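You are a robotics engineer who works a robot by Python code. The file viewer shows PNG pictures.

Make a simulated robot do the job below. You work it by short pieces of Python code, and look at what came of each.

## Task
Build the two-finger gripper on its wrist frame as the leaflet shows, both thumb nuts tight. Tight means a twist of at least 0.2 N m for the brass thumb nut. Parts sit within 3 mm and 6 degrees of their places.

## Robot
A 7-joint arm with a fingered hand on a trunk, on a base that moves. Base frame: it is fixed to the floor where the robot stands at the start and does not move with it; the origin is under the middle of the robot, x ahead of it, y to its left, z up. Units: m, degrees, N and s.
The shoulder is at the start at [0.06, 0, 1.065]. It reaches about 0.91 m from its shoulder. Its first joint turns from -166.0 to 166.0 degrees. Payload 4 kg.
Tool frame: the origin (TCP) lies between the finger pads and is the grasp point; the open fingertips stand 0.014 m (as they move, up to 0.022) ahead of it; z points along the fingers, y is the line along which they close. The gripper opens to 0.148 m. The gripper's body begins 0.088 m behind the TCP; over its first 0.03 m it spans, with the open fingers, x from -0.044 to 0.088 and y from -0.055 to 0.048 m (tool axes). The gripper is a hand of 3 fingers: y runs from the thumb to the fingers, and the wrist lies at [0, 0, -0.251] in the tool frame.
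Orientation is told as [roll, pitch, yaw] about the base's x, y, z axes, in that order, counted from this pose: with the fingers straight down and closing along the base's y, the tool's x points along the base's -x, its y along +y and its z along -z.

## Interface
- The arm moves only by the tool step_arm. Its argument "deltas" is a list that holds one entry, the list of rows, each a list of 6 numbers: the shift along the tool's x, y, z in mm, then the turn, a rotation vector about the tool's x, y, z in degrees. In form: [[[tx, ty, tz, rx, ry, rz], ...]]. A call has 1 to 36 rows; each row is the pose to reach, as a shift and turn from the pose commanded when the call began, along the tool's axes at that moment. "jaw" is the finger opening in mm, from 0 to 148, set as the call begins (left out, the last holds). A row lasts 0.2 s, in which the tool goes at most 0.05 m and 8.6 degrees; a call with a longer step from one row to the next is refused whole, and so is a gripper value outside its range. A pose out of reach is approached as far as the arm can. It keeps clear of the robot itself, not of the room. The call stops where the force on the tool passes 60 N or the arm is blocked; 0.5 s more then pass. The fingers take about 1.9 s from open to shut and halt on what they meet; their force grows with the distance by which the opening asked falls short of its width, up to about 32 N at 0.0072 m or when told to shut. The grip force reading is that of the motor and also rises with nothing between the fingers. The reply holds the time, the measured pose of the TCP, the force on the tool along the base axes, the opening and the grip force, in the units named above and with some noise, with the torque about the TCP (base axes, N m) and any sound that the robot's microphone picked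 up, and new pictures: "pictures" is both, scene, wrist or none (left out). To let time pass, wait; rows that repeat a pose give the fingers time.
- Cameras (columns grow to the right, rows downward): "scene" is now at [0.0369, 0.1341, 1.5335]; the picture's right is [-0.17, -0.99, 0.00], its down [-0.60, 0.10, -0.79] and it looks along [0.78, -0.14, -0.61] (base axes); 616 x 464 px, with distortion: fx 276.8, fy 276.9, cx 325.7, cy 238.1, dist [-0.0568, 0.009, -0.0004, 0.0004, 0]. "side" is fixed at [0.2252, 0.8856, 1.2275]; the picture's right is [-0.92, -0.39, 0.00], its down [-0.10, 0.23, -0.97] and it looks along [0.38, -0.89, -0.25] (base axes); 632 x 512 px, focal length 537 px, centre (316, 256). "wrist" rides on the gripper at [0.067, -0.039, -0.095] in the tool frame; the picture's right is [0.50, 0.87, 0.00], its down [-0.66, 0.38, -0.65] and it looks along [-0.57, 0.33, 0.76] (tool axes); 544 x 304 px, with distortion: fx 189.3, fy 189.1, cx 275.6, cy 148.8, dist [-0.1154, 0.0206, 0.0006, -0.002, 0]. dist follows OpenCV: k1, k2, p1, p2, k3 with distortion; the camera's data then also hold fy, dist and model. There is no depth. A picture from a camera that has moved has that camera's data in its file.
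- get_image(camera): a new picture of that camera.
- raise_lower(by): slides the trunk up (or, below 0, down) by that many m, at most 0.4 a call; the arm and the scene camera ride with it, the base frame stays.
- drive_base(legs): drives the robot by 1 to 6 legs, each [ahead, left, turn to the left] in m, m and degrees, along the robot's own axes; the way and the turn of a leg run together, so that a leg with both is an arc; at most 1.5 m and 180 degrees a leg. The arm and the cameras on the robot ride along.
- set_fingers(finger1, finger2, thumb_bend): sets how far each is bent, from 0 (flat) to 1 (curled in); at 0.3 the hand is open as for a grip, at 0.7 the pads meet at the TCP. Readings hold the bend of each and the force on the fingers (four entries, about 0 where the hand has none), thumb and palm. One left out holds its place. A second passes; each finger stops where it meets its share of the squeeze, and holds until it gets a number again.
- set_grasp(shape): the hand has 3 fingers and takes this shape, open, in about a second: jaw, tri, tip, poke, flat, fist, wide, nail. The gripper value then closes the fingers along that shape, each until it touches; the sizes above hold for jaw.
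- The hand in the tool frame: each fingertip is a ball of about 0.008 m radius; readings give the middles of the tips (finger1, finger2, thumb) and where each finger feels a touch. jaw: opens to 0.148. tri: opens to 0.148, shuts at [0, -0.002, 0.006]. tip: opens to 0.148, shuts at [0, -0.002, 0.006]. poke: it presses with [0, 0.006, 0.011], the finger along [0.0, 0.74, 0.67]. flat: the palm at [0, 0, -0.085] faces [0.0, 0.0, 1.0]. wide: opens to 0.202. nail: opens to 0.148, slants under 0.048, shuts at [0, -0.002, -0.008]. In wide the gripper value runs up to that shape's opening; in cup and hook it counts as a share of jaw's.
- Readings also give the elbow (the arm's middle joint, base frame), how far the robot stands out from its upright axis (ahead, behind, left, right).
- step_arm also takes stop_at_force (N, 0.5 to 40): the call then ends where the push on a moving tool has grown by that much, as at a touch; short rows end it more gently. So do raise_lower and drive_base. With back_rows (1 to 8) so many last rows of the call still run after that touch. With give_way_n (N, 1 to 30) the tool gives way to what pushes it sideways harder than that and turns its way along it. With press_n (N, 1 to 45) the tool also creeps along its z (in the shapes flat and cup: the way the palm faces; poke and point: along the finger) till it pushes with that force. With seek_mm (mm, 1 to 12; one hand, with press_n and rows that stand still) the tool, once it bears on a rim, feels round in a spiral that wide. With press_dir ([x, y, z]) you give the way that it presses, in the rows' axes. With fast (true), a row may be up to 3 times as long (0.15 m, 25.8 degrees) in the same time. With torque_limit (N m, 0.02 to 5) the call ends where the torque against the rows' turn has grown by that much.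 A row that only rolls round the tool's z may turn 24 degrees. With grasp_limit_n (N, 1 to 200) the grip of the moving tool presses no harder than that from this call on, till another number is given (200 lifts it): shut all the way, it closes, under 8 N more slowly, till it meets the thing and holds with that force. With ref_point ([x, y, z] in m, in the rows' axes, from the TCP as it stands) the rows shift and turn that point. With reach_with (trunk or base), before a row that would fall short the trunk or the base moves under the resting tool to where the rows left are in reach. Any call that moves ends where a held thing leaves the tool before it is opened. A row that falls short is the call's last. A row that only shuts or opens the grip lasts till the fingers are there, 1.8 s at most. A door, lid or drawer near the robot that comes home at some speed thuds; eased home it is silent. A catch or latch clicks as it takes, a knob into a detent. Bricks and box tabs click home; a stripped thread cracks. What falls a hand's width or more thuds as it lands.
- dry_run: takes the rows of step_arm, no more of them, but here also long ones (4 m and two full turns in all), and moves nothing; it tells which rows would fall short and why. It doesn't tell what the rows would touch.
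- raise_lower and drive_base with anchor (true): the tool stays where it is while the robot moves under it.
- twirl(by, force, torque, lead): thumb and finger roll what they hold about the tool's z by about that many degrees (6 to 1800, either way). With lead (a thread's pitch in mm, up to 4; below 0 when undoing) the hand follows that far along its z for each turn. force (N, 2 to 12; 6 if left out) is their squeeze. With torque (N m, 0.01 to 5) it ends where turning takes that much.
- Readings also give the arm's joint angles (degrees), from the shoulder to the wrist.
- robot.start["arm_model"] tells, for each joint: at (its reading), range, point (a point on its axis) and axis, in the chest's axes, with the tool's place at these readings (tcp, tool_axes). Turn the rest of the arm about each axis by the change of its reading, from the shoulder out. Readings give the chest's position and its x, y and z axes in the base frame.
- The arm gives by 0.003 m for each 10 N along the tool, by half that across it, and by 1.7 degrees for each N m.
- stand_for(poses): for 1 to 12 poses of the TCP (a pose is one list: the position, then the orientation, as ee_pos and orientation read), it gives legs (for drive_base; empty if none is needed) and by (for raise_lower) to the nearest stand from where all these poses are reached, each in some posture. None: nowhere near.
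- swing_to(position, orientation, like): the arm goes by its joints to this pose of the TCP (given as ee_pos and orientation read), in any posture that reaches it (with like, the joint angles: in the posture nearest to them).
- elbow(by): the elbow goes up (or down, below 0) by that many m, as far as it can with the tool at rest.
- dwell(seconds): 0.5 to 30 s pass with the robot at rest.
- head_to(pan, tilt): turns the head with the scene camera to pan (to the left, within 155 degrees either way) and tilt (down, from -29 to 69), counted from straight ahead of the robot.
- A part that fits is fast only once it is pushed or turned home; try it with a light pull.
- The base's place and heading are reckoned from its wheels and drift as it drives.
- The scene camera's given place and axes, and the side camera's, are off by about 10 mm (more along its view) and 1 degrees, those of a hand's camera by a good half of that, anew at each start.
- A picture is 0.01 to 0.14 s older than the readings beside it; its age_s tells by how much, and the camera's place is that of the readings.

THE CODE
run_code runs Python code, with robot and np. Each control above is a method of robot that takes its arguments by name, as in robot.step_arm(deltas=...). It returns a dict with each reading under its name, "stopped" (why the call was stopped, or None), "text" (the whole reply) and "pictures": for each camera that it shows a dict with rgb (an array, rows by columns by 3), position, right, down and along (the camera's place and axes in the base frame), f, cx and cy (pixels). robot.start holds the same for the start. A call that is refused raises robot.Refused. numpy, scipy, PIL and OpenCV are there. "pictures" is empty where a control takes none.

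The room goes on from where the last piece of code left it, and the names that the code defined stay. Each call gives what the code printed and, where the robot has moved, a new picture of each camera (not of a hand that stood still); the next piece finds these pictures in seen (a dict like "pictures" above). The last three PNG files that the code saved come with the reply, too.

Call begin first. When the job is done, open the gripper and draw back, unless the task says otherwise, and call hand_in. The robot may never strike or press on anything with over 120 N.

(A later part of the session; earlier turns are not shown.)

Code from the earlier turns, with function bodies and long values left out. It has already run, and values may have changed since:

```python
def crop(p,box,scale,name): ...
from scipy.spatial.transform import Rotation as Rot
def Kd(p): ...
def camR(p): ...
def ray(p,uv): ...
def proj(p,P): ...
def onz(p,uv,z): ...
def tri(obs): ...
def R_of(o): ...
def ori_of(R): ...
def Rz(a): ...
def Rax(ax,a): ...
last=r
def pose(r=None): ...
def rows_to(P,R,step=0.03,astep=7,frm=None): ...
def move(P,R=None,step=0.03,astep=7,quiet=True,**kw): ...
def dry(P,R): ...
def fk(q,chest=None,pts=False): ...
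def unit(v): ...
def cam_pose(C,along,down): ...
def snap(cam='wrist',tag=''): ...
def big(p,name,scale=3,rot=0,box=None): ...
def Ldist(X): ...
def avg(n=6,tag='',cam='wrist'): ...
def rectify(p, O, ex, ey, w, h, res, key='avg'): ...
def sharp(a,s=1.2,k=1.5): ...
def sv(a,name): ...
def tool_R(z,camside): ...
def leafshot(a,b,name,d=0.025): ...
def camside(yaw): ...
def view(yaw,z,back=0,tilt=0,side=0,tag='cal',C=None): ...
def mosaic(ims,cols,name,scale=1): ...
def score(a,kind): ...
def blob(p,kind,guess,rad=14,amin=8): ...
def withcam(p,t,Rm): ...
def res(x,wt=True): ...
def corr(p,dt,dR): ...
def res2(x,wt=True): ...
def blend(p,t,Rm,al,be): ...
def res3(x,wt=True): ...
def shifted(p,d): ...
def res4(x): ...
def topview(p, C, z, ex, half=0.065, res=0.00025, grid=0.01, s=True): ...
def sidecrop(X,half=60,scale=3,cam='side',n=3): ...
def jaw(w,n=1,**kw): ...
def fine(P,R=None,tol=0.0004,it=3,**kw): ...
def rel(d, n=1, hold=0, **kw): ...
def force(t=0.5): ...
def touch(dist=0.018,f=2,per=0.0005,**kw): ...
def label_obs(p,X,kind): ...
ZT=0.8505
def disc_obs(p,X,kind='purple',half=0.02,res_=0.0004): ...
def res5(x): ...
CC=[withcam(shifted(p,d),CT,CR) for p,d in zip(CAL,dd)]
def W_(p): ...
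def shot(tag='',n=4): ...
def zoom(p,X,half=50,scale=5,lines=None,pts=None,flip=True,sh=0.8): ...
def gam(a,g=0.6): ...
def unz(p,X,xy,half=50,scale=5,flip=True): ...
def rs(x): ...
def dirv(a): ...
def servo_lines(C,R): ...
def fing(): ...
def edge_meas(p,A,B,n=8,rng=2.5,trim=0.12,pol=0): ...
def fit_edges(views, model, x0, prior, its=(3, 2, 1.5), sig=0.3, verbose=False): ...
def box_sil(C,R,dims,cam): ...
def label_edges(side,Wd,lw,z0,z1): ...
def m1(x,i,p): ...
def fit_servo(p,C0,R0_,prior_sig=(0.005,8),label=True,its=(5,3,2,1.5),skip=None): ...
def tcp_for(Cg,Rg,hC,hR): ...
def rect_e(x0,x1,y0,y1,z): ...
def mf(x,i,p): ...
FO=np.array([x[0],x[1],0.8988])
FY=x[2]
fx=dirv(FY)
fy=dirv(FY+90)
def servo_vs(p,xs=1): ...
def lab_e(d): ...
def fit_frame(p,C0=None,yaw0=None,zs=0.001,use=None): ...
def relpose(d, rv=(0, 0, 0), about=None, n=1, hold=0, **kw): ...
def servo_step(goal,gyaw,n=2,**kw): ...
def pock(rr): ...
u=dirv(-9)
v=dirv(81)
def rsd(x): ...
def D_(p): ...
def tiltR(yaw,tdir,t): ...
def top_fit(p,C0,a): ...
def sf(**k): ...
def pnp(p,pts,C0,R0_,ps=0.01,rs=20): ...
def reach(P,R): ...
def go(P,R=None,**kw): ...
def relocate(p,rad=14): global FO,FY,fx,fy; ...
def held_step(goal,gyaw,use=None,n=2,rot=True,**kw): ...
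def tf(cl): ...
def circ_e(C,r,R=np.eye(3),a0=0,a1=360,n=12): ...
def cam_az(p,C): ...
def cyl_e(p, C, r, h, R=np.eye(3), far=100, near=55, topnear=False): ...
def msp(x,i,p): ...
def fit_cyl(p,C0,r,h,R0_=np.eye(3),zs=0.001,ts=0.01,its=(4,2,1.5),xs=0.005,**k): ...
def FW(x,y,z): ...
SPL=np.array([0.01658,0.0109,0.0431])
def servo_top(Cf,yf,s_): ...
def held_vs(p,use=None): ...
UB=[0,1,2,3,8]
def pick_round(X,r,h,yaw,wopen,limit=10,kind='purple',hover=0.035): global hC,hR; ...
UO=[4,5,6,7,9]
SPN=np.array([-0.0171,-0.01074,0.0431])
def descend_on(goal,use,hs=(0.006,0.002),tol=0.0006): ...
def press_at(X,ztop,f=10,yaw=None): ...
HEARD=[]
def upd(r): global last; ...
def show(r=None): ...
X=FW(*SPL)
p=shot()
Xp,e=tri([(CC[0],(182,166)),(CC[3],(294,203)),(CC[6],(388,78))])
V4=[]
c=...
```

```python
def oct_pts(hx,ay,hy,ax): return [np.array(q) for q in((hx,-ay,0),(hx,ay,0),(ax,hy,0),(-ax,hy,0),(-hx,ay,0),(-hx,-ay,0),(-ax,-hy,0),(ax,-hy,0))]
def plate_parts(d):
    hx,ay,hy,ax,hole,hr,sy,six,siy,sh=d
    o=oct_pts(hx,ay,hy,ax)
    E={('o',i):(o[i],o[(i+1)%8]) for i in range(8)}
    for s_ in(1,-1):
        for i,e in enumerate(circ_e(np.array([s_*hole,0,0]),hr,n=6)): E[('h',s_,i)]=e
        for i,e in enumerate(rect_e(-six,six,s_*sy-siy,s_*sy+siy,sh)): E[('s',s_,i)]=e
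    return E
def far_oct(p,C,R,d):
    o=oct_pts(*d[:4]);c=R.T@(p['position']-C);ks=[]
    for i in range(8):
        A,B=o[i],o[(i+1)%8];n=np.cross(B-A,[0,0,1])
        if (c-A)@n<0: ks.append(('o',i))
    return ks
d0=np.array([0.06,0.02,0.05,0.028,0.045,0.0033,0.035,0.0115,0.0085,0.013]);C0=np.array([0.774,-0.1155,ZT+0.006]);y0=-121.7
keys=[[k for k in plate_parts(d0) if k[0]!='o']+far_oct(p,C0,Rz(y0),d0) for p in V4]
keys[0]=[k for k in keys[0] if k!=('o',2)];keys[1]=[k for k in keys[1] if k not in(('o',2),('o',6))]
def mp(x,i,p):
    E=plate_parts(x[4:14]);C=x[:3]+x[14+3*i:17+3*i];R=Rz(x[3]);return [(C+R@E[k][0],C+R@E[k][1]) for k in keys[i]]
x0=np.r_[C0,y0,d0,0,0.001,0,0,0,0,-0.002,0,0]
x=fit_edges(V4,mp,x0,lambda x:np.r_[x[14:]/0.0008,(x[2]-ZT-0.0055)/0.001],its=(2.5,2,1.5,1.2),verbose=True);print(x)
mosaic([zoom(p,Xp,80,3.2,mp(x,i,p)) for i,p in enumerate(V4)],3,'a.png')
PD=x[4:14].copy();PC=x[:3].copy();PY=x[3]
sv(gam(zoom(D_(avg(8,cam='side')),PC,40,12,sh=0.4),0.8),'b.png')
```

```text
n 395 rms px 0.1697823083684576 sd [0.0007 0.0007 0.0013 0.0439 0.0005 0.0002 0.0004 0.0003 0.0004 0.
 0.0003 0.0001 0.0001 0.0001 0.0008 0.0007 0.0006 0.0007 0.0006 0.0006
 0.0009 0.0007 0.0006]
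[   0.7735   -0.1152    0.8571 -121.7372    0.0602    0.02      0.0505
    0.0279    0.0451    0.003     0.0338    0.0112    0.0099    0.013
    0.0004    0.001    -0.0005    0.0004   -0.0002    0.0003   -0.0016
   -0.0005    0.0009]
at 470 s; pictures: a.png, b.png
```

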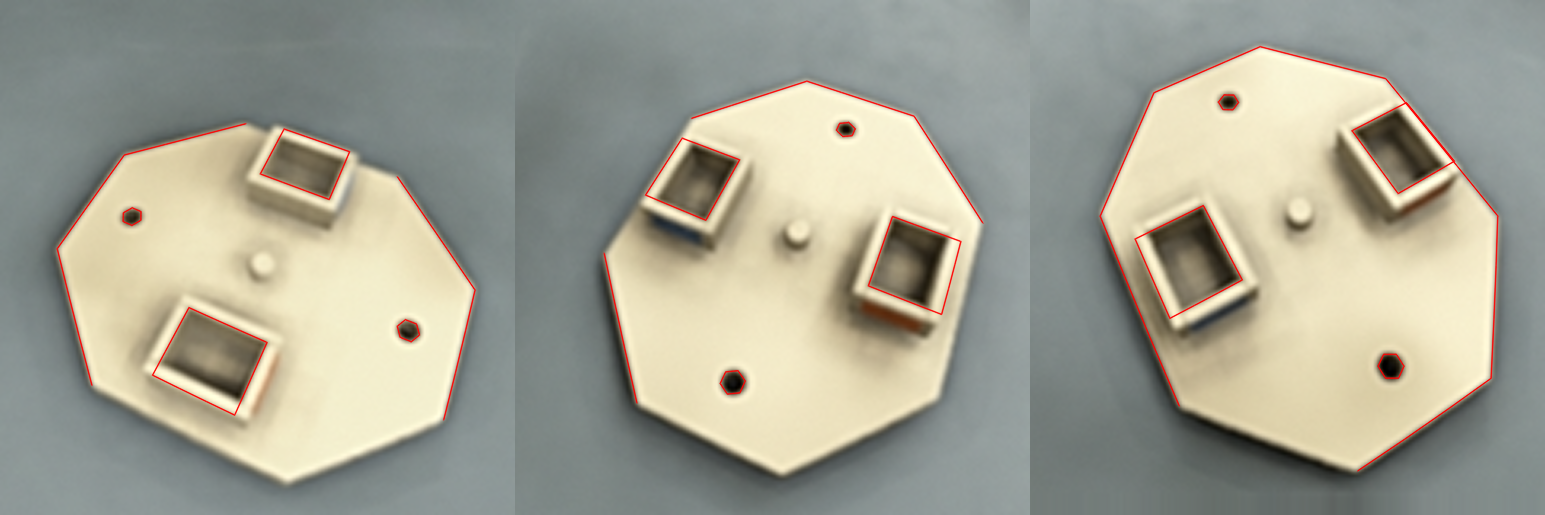

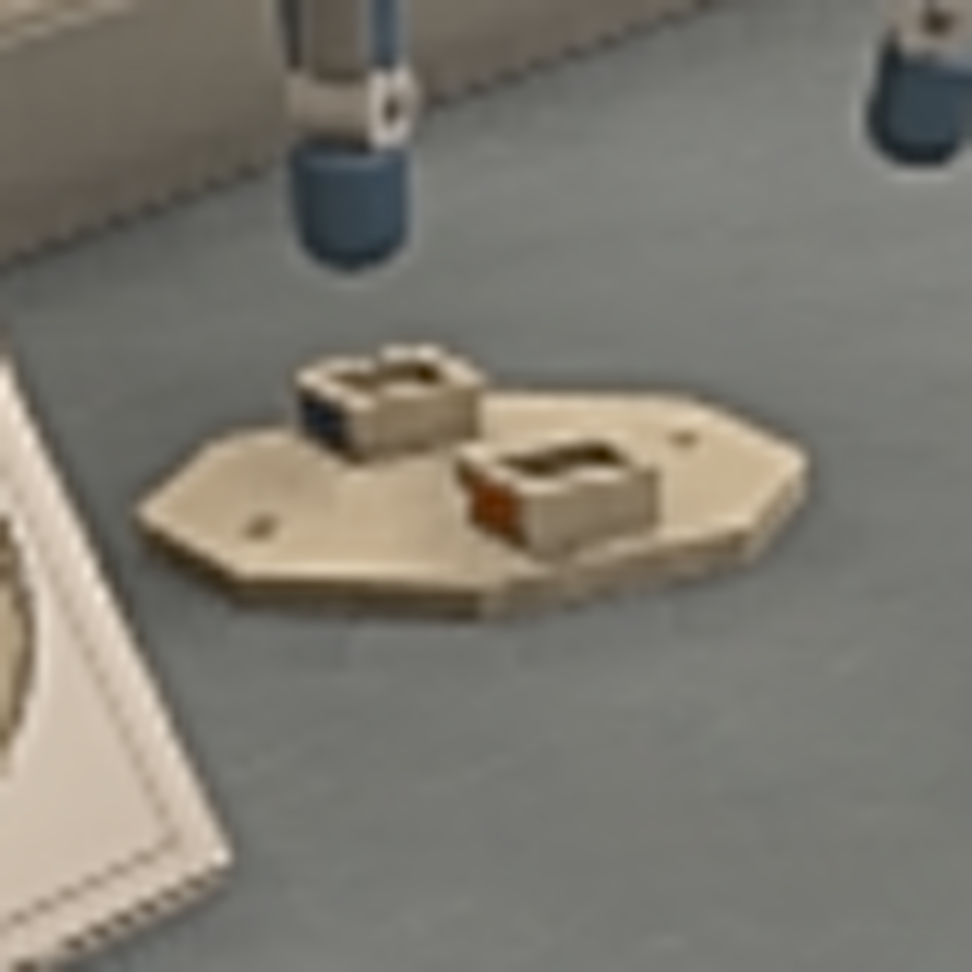

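```python
PD[6]=0.0321;PD[8]=0.0082
keys=[[k for k in ks] for ks in keys]
x=fit_edges(V4,mp,np.r_[PC,PY,PD,x[14:]],lambda x:np.r_[x[14:]/0.0008,(x[2]-ZT-0.006)/0.0005],its=(1.2,1.2),verbose=False);print(x[:14])
PD=x[4:14].copy();PC=x[:3].copy();PY=x[3]
G=PC+Rz(PY)@[0,PD[6],0];yaw=PY+120-210
print(G,yaw,dry([G[0],G[1],PC[2]+0.015],[0,0,yaw]),dry([G[0],G[1],0.95],[0,0,yaw]))
def fit_plate(p,C0,R0_,ks=None,ps=0.004,zs=0.002,ts=3,ys=3,its=(3,2,1.2,1.2),skip=()):
    E=plate_parts(PD)
    if ks is None: ks=[k for k in E if k[0]!='o']+far_oct(p,C0,R0_,PD)
    ks=[k for k in ks if k not in skip and k[:2] not in skip]
    def PR(x): return C0+x[:3],Rot.from_rotvec(x[3:],degrees=True).as_matrix()@R0_
    def m(x,i,p): C,R=PR(x);return [(C+R@E[k][0],C+R@E[k][1]) for k in ks]
    x=fit_edges([p],m,np.zeros(6),lambda x:np.r_[x[:2]/ps,x[2]/zs,x[3:5]/ts,x[5]/ys],its=its,verbose=False)
    return PR(x)+(m(x,0,p),)
def eul(R): return np.round(Rot.from_matrix(R).as_euler('ZYX',degrees=True),2)
jaw(50);go([G[0],G[1],0.895],[0,0,yaw],step=0.01,stop_at_force=3);print(last['joint angles'])
p=shot();C,Rp,E=fit_plate(p,PC,Rz(PY),ts=0.3,zs=0.001);print(C,eul(Rp));sv(zoom(p,C,80,5,E),'a.png')
```

```text
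[   0.7735   -0.1153    0.8567 -121.742     0.0603    0.0201    0.0505
    0.0279    0.0451    0.003     0.0321    0.0112    0.0082    0.0129]
[ 0.8009 -0.1322  0.8567] -211.74203799208473 every row is in reach
fingertips at the last pose, as now bent (base frame): [[0.833, -0.191, 0.864], [0.733, -0.129, 0.865], [0.836, -0.073, 0.864]] every row is in reach
fingertips at the last pose, as now bent (base frame): [[0.834, -0.191, 0.943], [0.733, -0.129, 0.943], [0.836, -0.073, 0.943]]
[-10.3, 66.6, -34.0, 39.9, 31.3, 79.7, 101.4]
[ 0.7715 -0.1151  0.8575] [-121.58   -0.04    0.03]
at 474 s; pictures: scene, wrist, side, a.png
```

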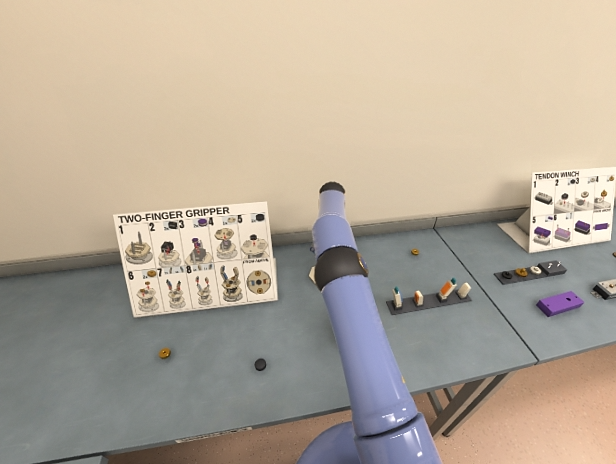

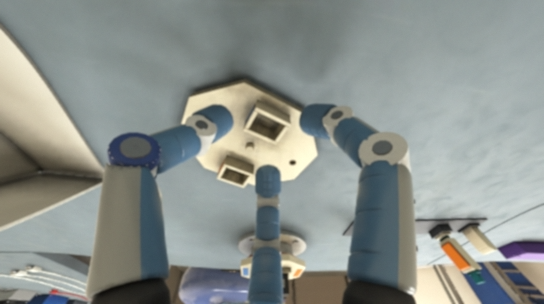

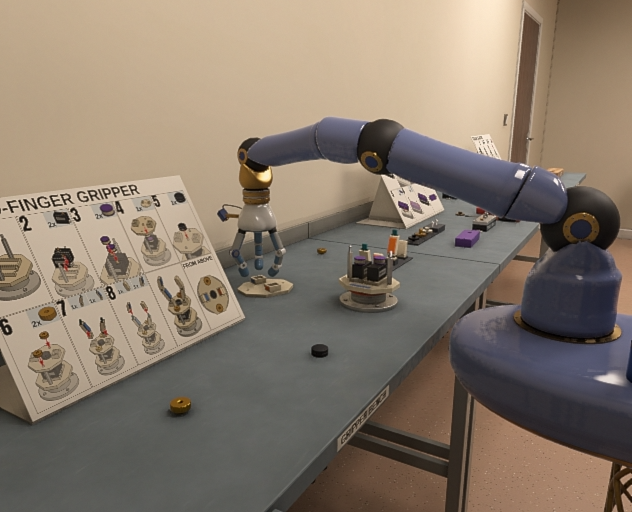

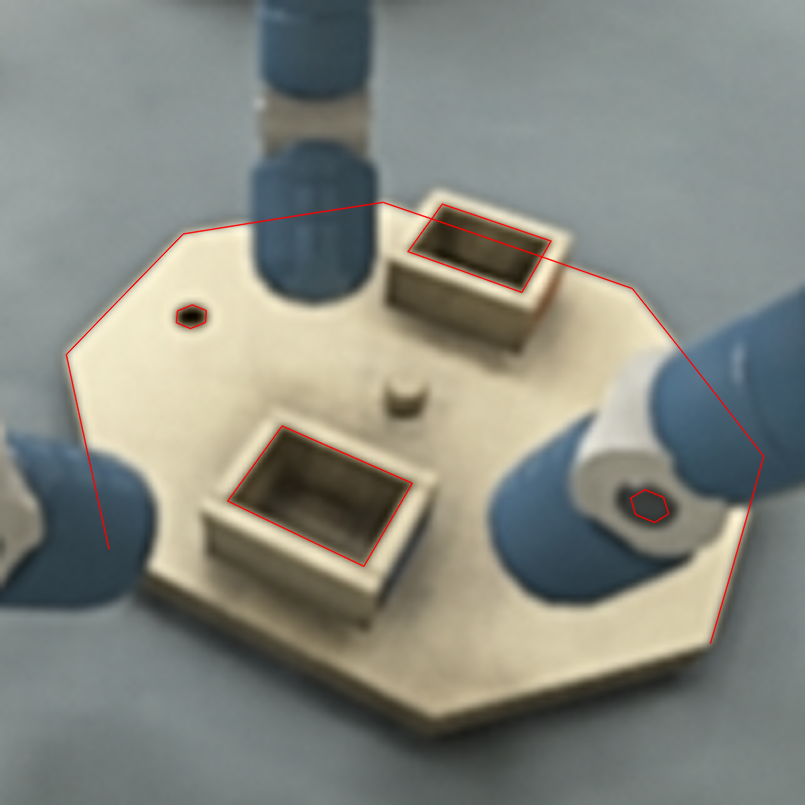

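```python
jaw(44);G=C+Rp@[-0.001,PD[6],0];P,R=pose()
rel([G[0]-P[0],G[1]-P[1],C[2]+0.0148+0.008-P[2]],6,stop_at_force=2);show()
SK=[('h',-1),('o',6),('o',4),('o',5)]
p=shot();C,Rp,E=fit_plate(p,C,Rp,ts=0.3,zs=0.001,skip=SK);G=C+Rp@[-0.001,PD[6],0];P,R=pose();print(G-P)
rel([G[0]-P[0],G[1]-P[1],-0.002],2);r=touch(0.012,2,per=0.0005);show();fing()
p=shot();z0=zoom(p,C,80,4)
rel([0,0,0.0004]);jaw(36,1,grasp_limit_n=16);jaw(0,2);upd(robot.dwell(seconds=0.5));fing()
rel([0,0,0.008],4);print(force());fing()
p=shot();P,R=pose();C1,Rp1,E=fit_plate(p,C+[0,0,0.007],Rp,skip=SK,its=(5,3,2,1.2));print(C1,eul(Rp1))
mosaic([z0,zoom(p,C1,80,4,E)],2,'a.png');sv(gam(zoom(D_(avg(8,cam='side')),PC,40,8,sh=0.4),0.8),'b.png')
```

```text
t 476.7 pos [0.8002, -0.1292, 0.8792] ori [0.4, -0.2, 148.4] F [0.2, 0.0, -0.2] M [-0.03, 0.01, -0.01] w 0.0436 gf 0.1 stop 
[-0.0001 -0.0004 -0.0221]
t 480.8 pos [0.8011, -0.1311, 0.8733] ori [0.3, -0.2, 148.4] F [0.3, -0.4, 1.0] M [0.03, 0.03, 0.0] w 0.0437 gf 0.1 stop stopped in row 14: the force on the tool changed by as much as was ask
  w 0.0437 gf 0.1 ff [0.0, 0.3, 0.0, 0.0, 0.8, 0.0] tips [[0.0262, 0.0146, 0.007], [-0.0258, 0.0146, 0.0062], [-0.0001, -0.0296, 0.006]] touch [None, [-0.0265, 0.0138, 0.0153], [0.0023, -0.0322, 0.0151]] F [0.3, -0.4, 1.0]
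  w 0.0245 gf 11.2 ff [10.2, 8.8, 0.1, 0.0, 7.8, 0.1] tips [[0.0174, 0.009, 0.0048], [-0.0172, 0.009, 0.0044], [-0.0003, -0.0175, 0.0049]] touch [[0.0121, 0.009, 0.0063], [-0.0112, 0.0088, 0.0049], [-0.0001, -0.0112, 0.005]] F [-0.15, -0.19, -0.03]
[ 0.15 -0.17 -0.99]
  w 0.0249 gf 15.6 ff [15.4, 14.3, 0.0, 0.1, 11.1, 0.0] tips [[0.0174, 0.009, 0.0048], [-0.016, 0.0091, 0.0049], [0.0002, -0.0162, 0.0045]] touch [[0.0116, 0.0089, 0.0063], [-0.0113, 0.0085, 0.0056], [0.0003, -0.0109, 0.0047]] F [0.15, -0.17, -0.99]
[ 0.7722 -0.1156  0.8662] [-119.92    1.88   -0.33]
at 486 s; pictures: scene, wrist, side, a.png, b.png
```

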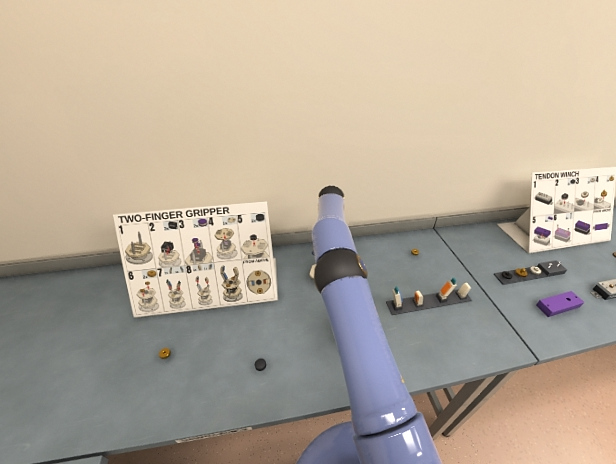

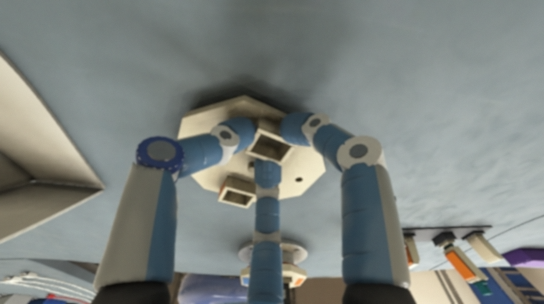

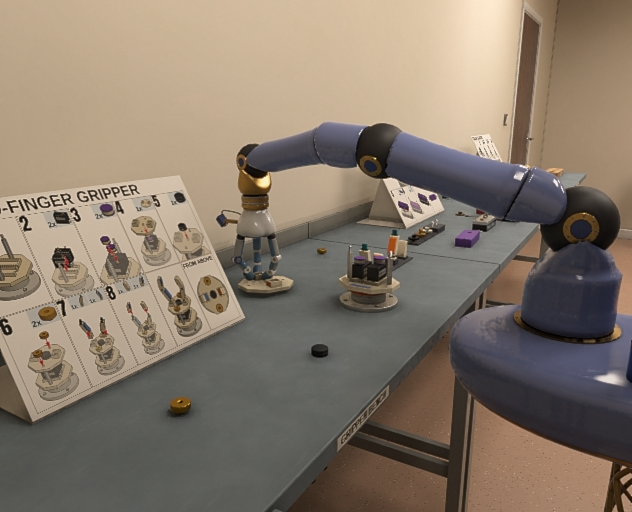

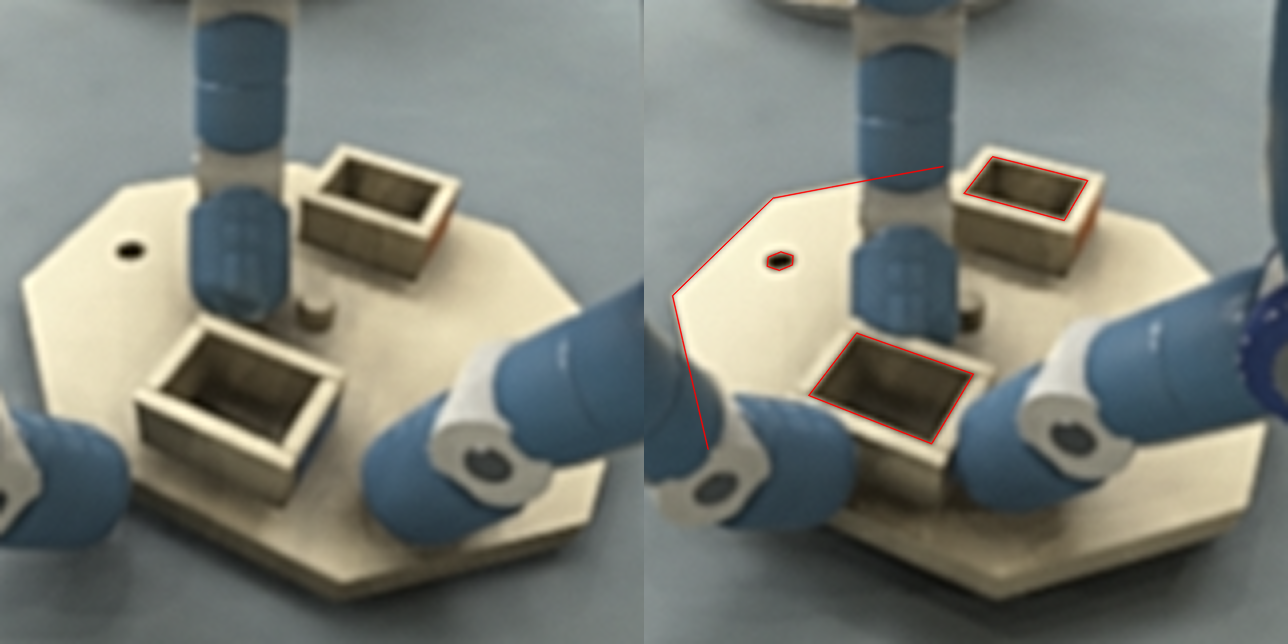

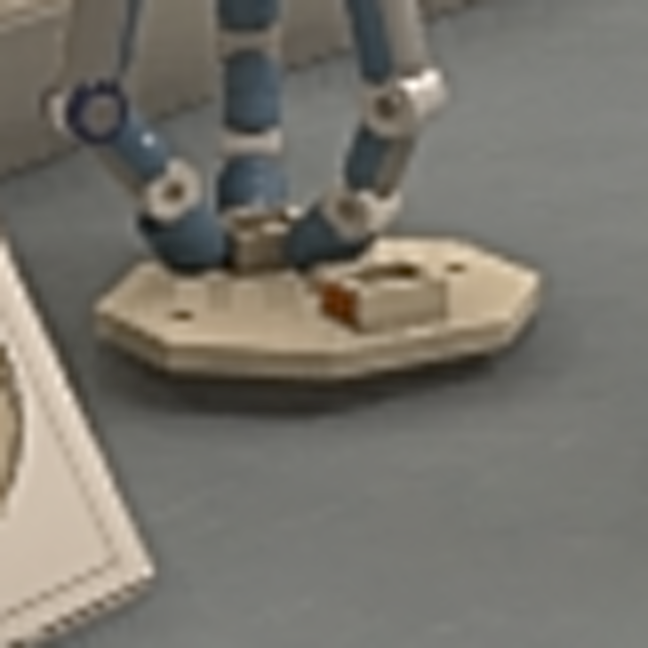

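```python
hC=R.T@(C1-P);hR=R.T@Rp1
rel([0,0,0.04],4);P,R=pose();go([P[0]-0.04,P[1],1.02],R,step=0.02)
Pg,Rg=tcp_for(FW(0,0,0.0675+0.006+0.015),Rz(FY),hC,hR);print(Pg,ori_of(Rg))
go([0.66,-0.11,1.03],Rg,step=0.02,astep=5);go(Pg+[0,0,0.015],Rg,step=0.015);go(Pg,Rg,step=0.005,stop_at_force=2);fing()
p=shot();P,R=pose()
_pp=plate_parts
def plate_parts(d):
    E=_pp(d);o=oct_pts(*d[:4])
    for i in range(8): E[('b',i)]=(o[i]-[0,0,0.006],o[(i+1)%8]-[0,0,0.006])
    E[('op',5)]=(o[5]+(o[6]-o[5])*0.4,o[6]);E[('op',7)]=(o[7]+(o[0]-o[7])*0.55,o[0]);return E
KS=[k for k in plate_parts(PD) if k[0]=='s' or k[:2]==('h',1)]+[('o',0),('op',5),('op',7),('b',3)]
C1,Rp1,E=fit_plate(p,P+R@hC,R@hR,ks=KS);print(R.T@(C1-P),hC,eul(Rp1))
Cf,yf,Ef=fit_frame(p,use=UB);print((Cf-FO)*1000,yf-FY,Rz(yf).T@(C1-Cf)*1000)
sv(zoom(p,C1-[0,0,0.02],100,5,E+Ef),'a.png');sv(gam(zoom(D_(avg(8,cam='side')),FW(0,0,0.06),50,8,sh=0.4),0.8),'b.png')
```

```text
[ 0.5382 -0.0906  1.0021] [  2.2724   0.1811 -99.033 ]
  w 0.0233 gf 15.9 ff [17.5, 16.9, 0.0, 0.0, 5.3, 0.0] tips [[0.0152, 0.0102, 0.0045], [-0.016, 0.0103, 0.0053], [0.0002, -0.0164, 0.0052]] touch [[0.0119, 0.0097, 0.0054], [-0.0121, 0.0093, 0.0052], [0.0002, -0.0117, 0.0055]] F [-0.4, -0.5, -1.0]
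[-0.0327  0.0045  0.0149] [-0.0328  0.0043  0.0149] [-8.19 -1.8   0.32]
[-0.6118 -0.4049 -0.12  ] 0.196708856831461 [-1.1601  2.129  89.9491]
at 497 s; pictures: scene, wrist, side, a.png, b.png
```

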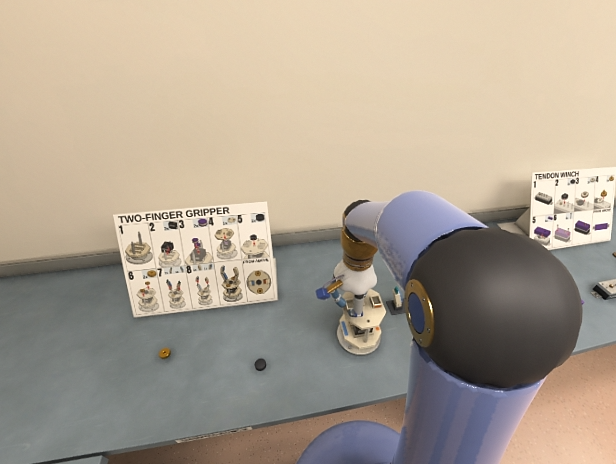

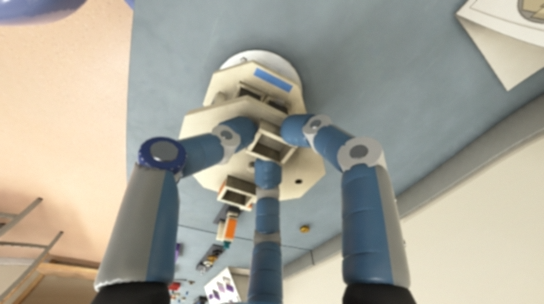

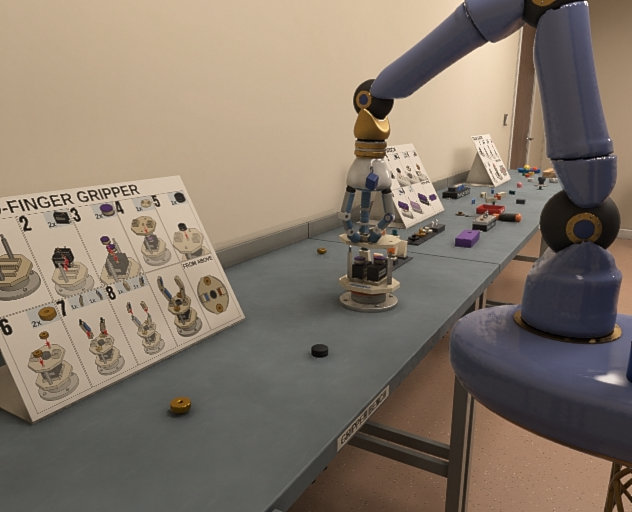

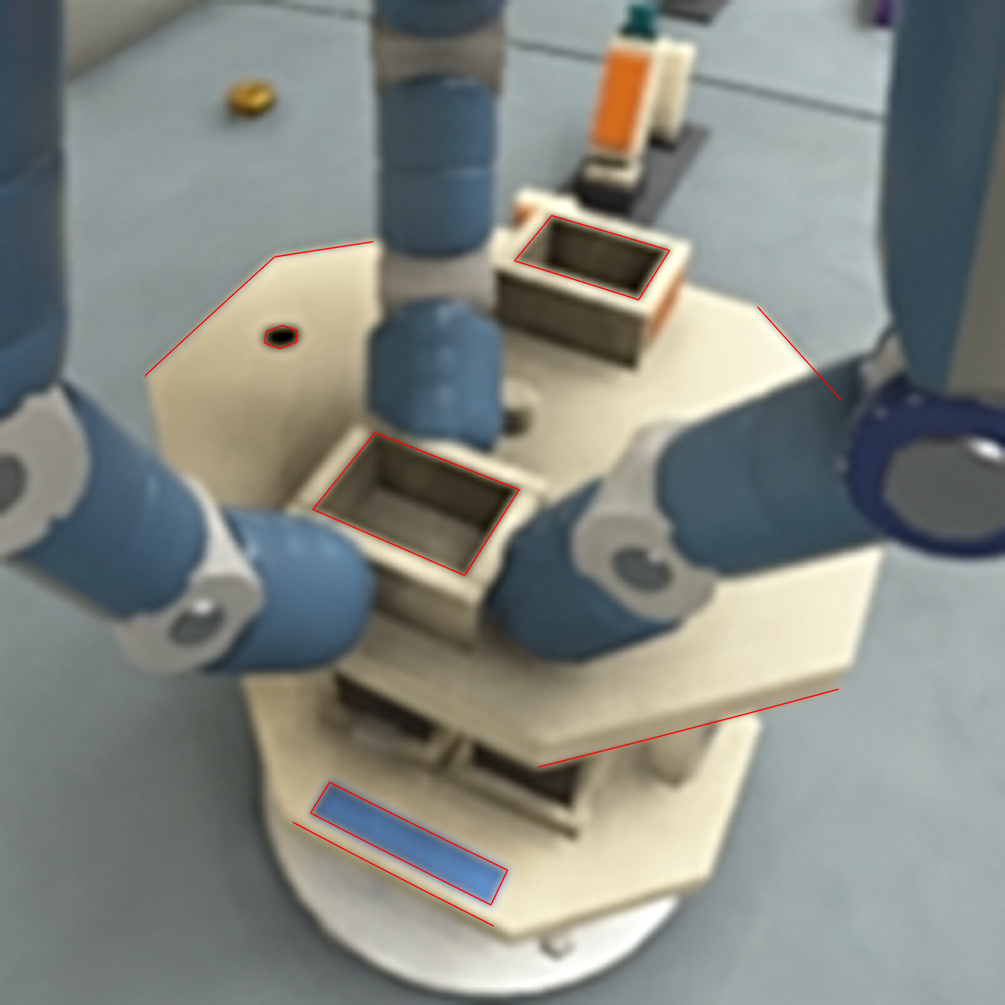

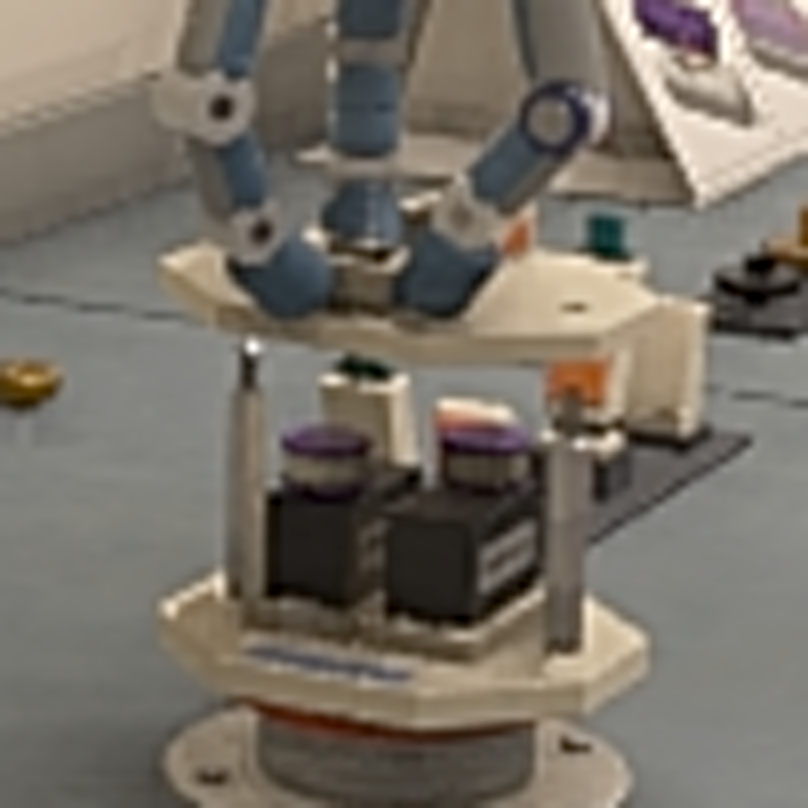

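```python
def plate_vs():
    global hC,hR
    p=shot();P,R=p['tcp'];C,Rp,E=fit_plate(p,P+R@hC,R@hR,ks=KS);hC=R.T@(C-P);hR=R.T@Rp
    Cf,yf,Ef=fit_frame(p,use=UB);r_=Rz(yf).T@(C-Cf);print('plate',np.round(r_*1000,2),eul(Rz(yf).T@Rp),'hC',np.round(hC*1000,1))
    return p,r_,C,Rp,Cf,yf,E+Ef
def plate_step(goal,n=3,gain=1,rot=True,**kw):
    p,r_,C,Rp,Cf,yf,E=plate_vs()
    relpose(gain*Rz(yf)@(np.array(goal)-r_),Rot.from_matrix(Rz(yf)@Rp.T).as_rotvec(degrees=True)*rot,about=C,n=n,**kw)
    if last['stopped']: show()
plate_step([0,0,0.081],n=5,stop_at_force=2)
plate_step([0,0,0.0765],n=4,stop_at_force=2)
p,r_,C,Rp,Cf,yf,E=plate_vs()
if np.linalg.norm(r_[:2])>0.0006:
    plate_step([0,0,r_[2]],n=1,gain=0.7,rot=False);p,r_,C,Rp,Cf,yf,E=plate_vs()
r=touch(0.008,2,per=0.0004);show();p,r_,C,Rp,Cf,yf,E=plate_vs();print(force());fing()
sv(zoom(p,C-[0,0,0.02],100,4,E),'a.png');sv(gam(zoom(D_(avg(8,cam='side')),FW(0,0,0.06),50,8,sh=0.4),0.8),'b.png')
```

```text
plate [-1.2   2.14 89.95] [-1.1  -1.8   0.33] hC [-32.7   4.5  14.9]
plate [ 0.08  0.35 80.65] [-0.19  0.64  0.12] hC [-32.8   4.5  15.1]
plate [-0.01 -1.69 76.03] [-0.04 -0.57  0.1 ] hC [-32.8   4.7  15.3]
plate [-0.05 -1.59 76.23] [-0.04 -0.52  0.1 ] hC [-32.8   4.6  15.2]
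plate [-0.78 -0.46 75.97] [-0.15 -0.02  0.03] hC [-32.8   4.5  15.1]
t 505.2 pos [0.5372, -0.0911, 0.9819] ori [0.7, -0.2, -97.8] F [-1.6, -0.9, -0.8] M [0.0, 0.03, 0.02] w 0.0234 gf 16.4 stop 
plate [-0.34  0.21 68.55] [-0.14  0.01  0.05] hC [-32.9   4.6  15.1]
[-0.27 -0.83 -0.77]
  w 0.0234 gf 16.3 ff [17.2, 16.8, 0.1, 0.0, 5.0, 0.0] tips [[0.0152, 0.0102, 0.0045], [-0.0171, 0.0098, 0.0044], [0.0002, -0.0164, 0.0052]] touch [[0.0108, 0.0103, 0.006], [-0.012, 0.0102, 0.0051], [-0.0002, -0.0099, 0.0049]] F [-0.27, -0.83, -0.77]
at 506 s; pictures: scene, wrist, side, a.png, b.png
```

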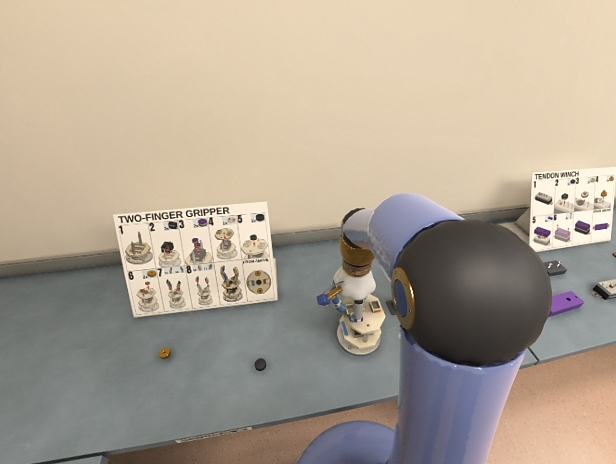

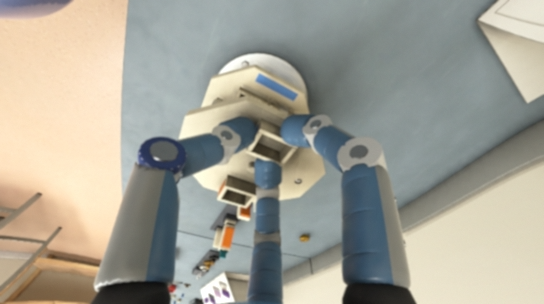

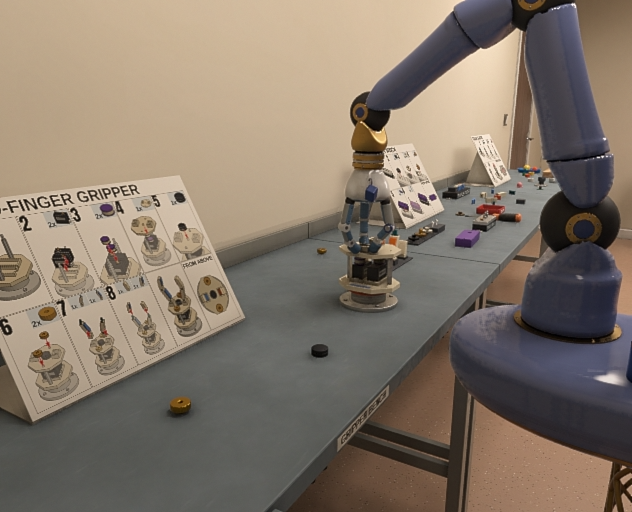

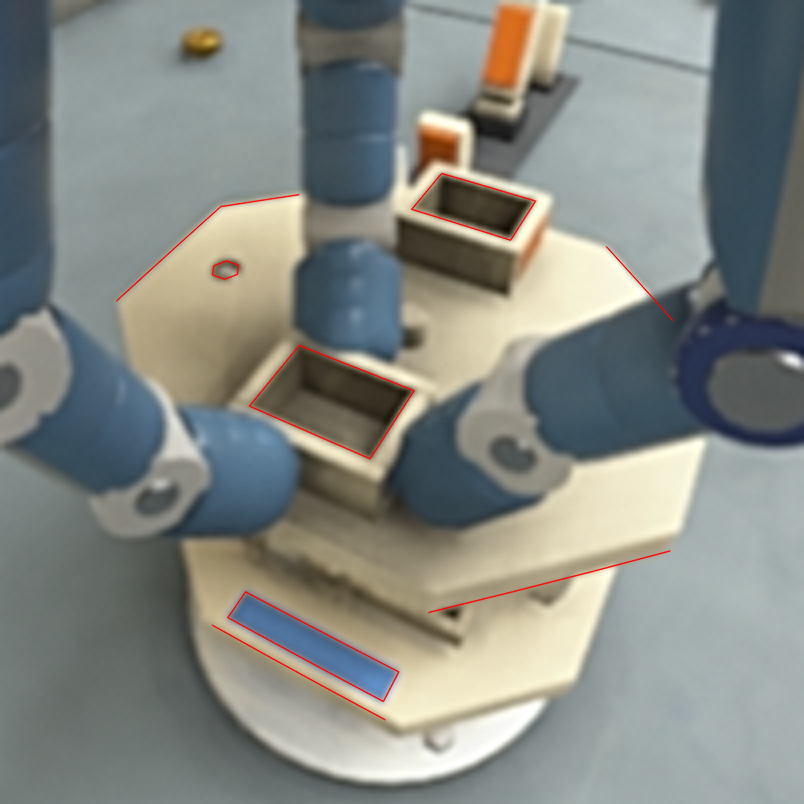

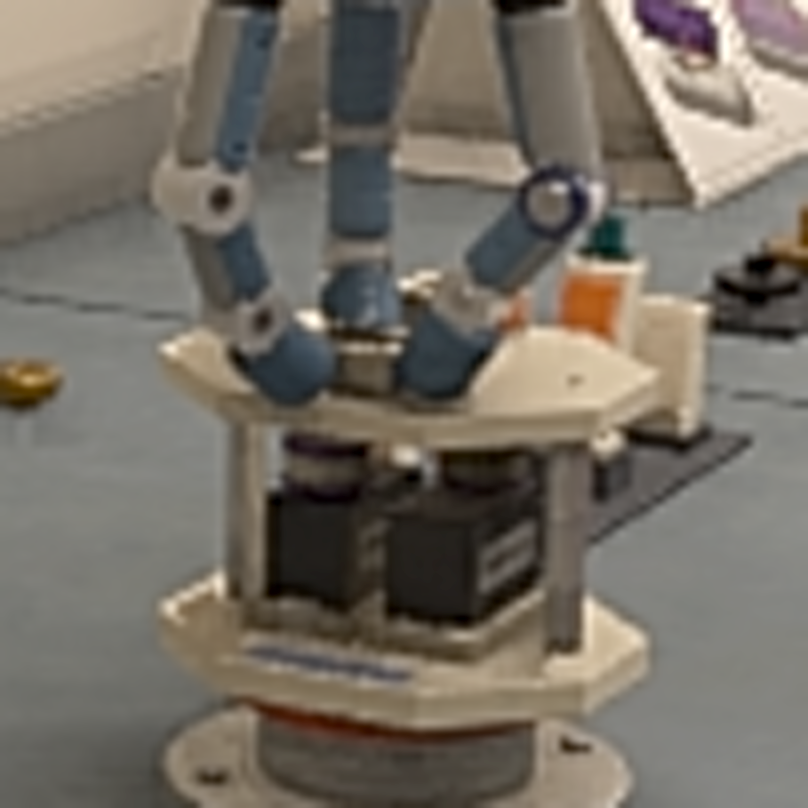

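```python
KS=[k for k in KS if k[0]!='h']
r=touch(0.012,2.5,per=0.0005);show();p,r_,C,Rp,Cf,yf,E=plate_vs();print(force());fing()
if r_[2]<0.0625:
    jaw(40,2);fing();rel([0,0,0.025],5,stop_at_force=3);show()
    p=shot();Cf,yf,Ef=fit_frame(p,use=UB);C,Rp,E=fit_plate(p,Cf+[0,0,0.060],Rz(yf),ks=KS,its=(2,1.5,1.2));print(Rz(yf).T@(C-Cf)*1000,eul(Rz(yf).T@Rp));E=E+Ef
sv(zoom(p,C-[0,0,0.02],100,4,E),'a.png');sv(gam(zoom(D_(avg(8,cam='side')),FW(0,0,0.06),50,8,sh=0.4),0.8),'b.png')
```

```text
t 509.6 pos [0.536, -0.091, 0.9753] ori [0.7, -0.2, -97.8] F [1.5, -0.3, 0.5] M [0.0, 0.05, 0.03] w 0.0237 gf 16.1 stop stopped in row 17: the force on the tool changed by as much as was ask
plate [-0.82  0.51 62.43] [-0.08  0.2  -0.49] hC [-32.5   4.4  14.2]
[0.21 0.21 0.29]
  w 0.0236 gf 16.1 ff [17.3, 17.3, 0.0, 0.0, 4.4, 0.0] tips [[0.0152, 0.0102, 0.0045], [-0.016, 0.0105, 0.0052], [0.0002, -0.0164, 0.0052]] touch [[0.0114, 0.0099, 0.005], [-0.0125, 0.0101, 0.005], [0.0008, -0.0111, 0.0046]] F [0.21, 0.21, 0.29]
  w 0.042 gf 0.1 ff [0.1, 1.8, 0.0, 0.0, 0.4, 0.0] tips [[0.0232, 0.0145, 0.0062], [-0.0273, 0.0155, 0.0062], [0.0001, -0.0277, 0.0052]] touch [None, [-0.0286, 0.0111, 0.0153], [-0.0051, -0.0299, 0.0155]] F [-0.07, 0.19, 1.32]
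t 513.1 pos [0.5363, -0.0918, 1.0019] ori [0.7, -0.2, -97.8] F [0.1, 0.3, 1.0] M [-0.01, 0.01, 0.01] w 0.0404 gf 0.0 stop 
[ 1.3977 -1.4544 57.7508] [-0.4  -1.79 -2.59]
at 513 s; pictures: scene, wrist, side, a.png, b.png
```

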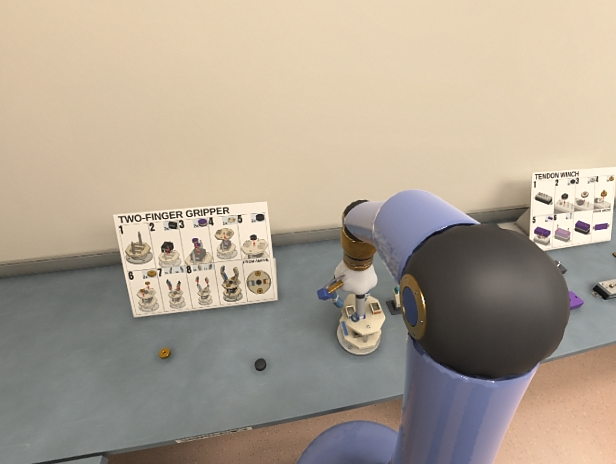

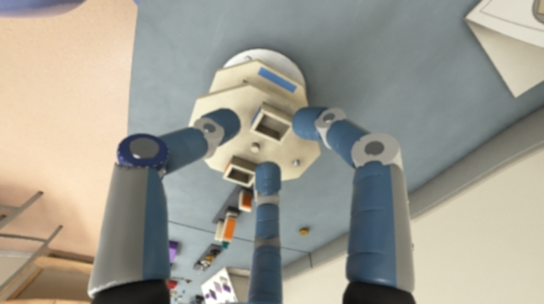

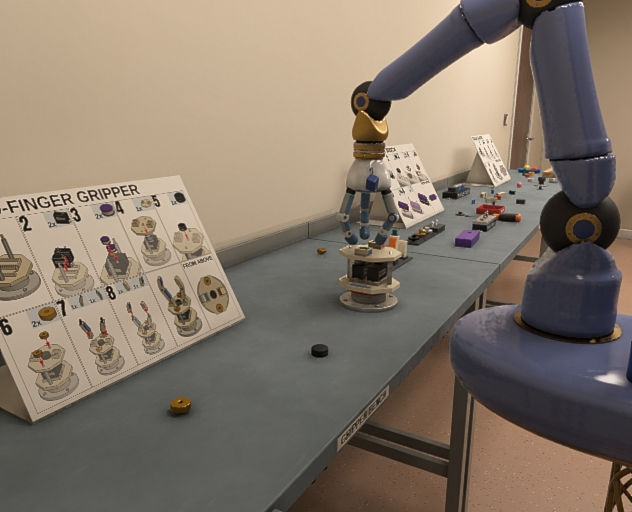

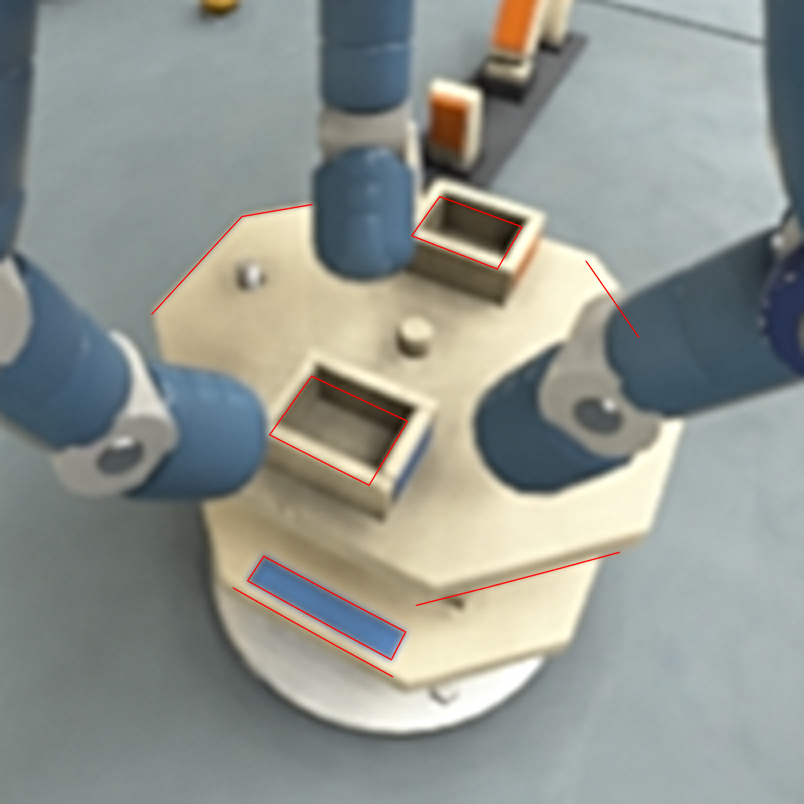

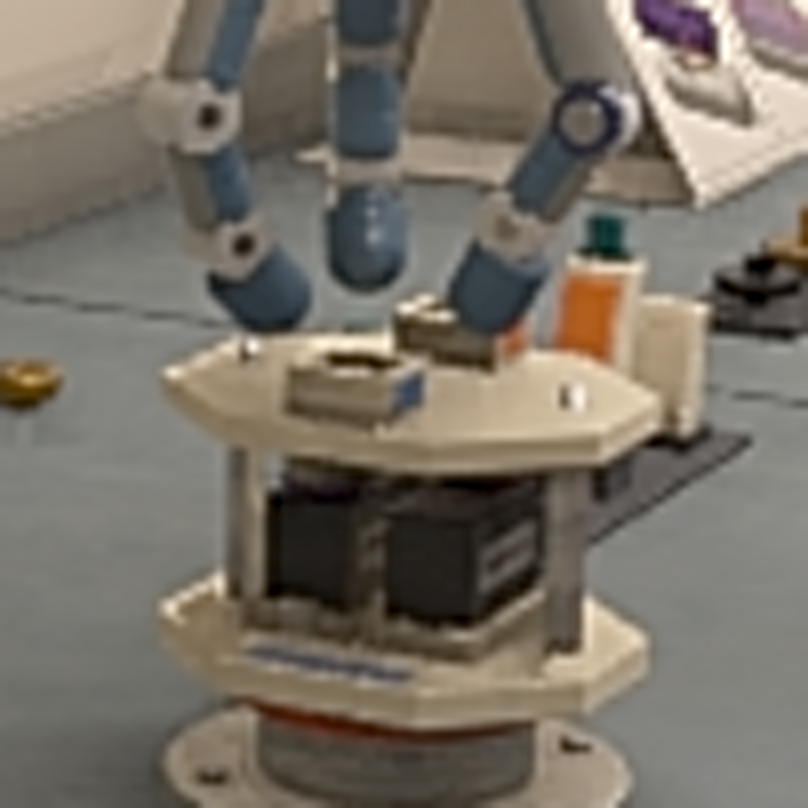

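```python
rel([0,0,0.02],2);jaw(120)
V5=[]
for yaw,use in((-127,UB),(-37,None),(53,UO)):
    c=camside(yaw);go([FO[0]+0.02*c[0],FO[1]+0.02*c[1],1.02],[0,0,yaw]);p=shot();V5.append(p)
KA=[k for k in plate_parts(PD) if k[0]=='s']
ims=[]
for p,use in zip(V5,(UB,None,UO)):
    best=None
    C0=FW(0,0,0.062);ks=KA+[k for k in far_oct(p,C0,Rz(FY),PD) if k[1] not in(2,6) or use is None]
    C,Rp,E=fit_plate(p,C0,Rz(FY),ks=ks,zs=0.003,its=(2.5,2,1.2,1.2));Ef=[]
    if use: Cf,yf,Ef=fit_frame(p,use=use)
    else: Cf,yf=FO,FY
    print(Rz(yf).T@(C-Cf)*1000,eul(Rz(yf).T@Rp),(Cf-FO)*1000);ims.append(zoom(p,C0,80,3.2,E+Ef))
mosaic(ims,3,'a.png')
```

```text
[-0.4501 -1.3025 60.8649] [ 0.69 -0.07 -0.19] [-0.9207 -1.0406 -0.3067]
[ 0.0248 -1.3237 61.2878] [ 0.75 -0.14 -0.02] [0. 0. 0.]
[-0.2942  0.6687 61.4912] [0.06 0.16 0.02] [-0.3003 -1.3716  0.221 ]
at 523 s; pictures: scene, wrist, side, a.png
```

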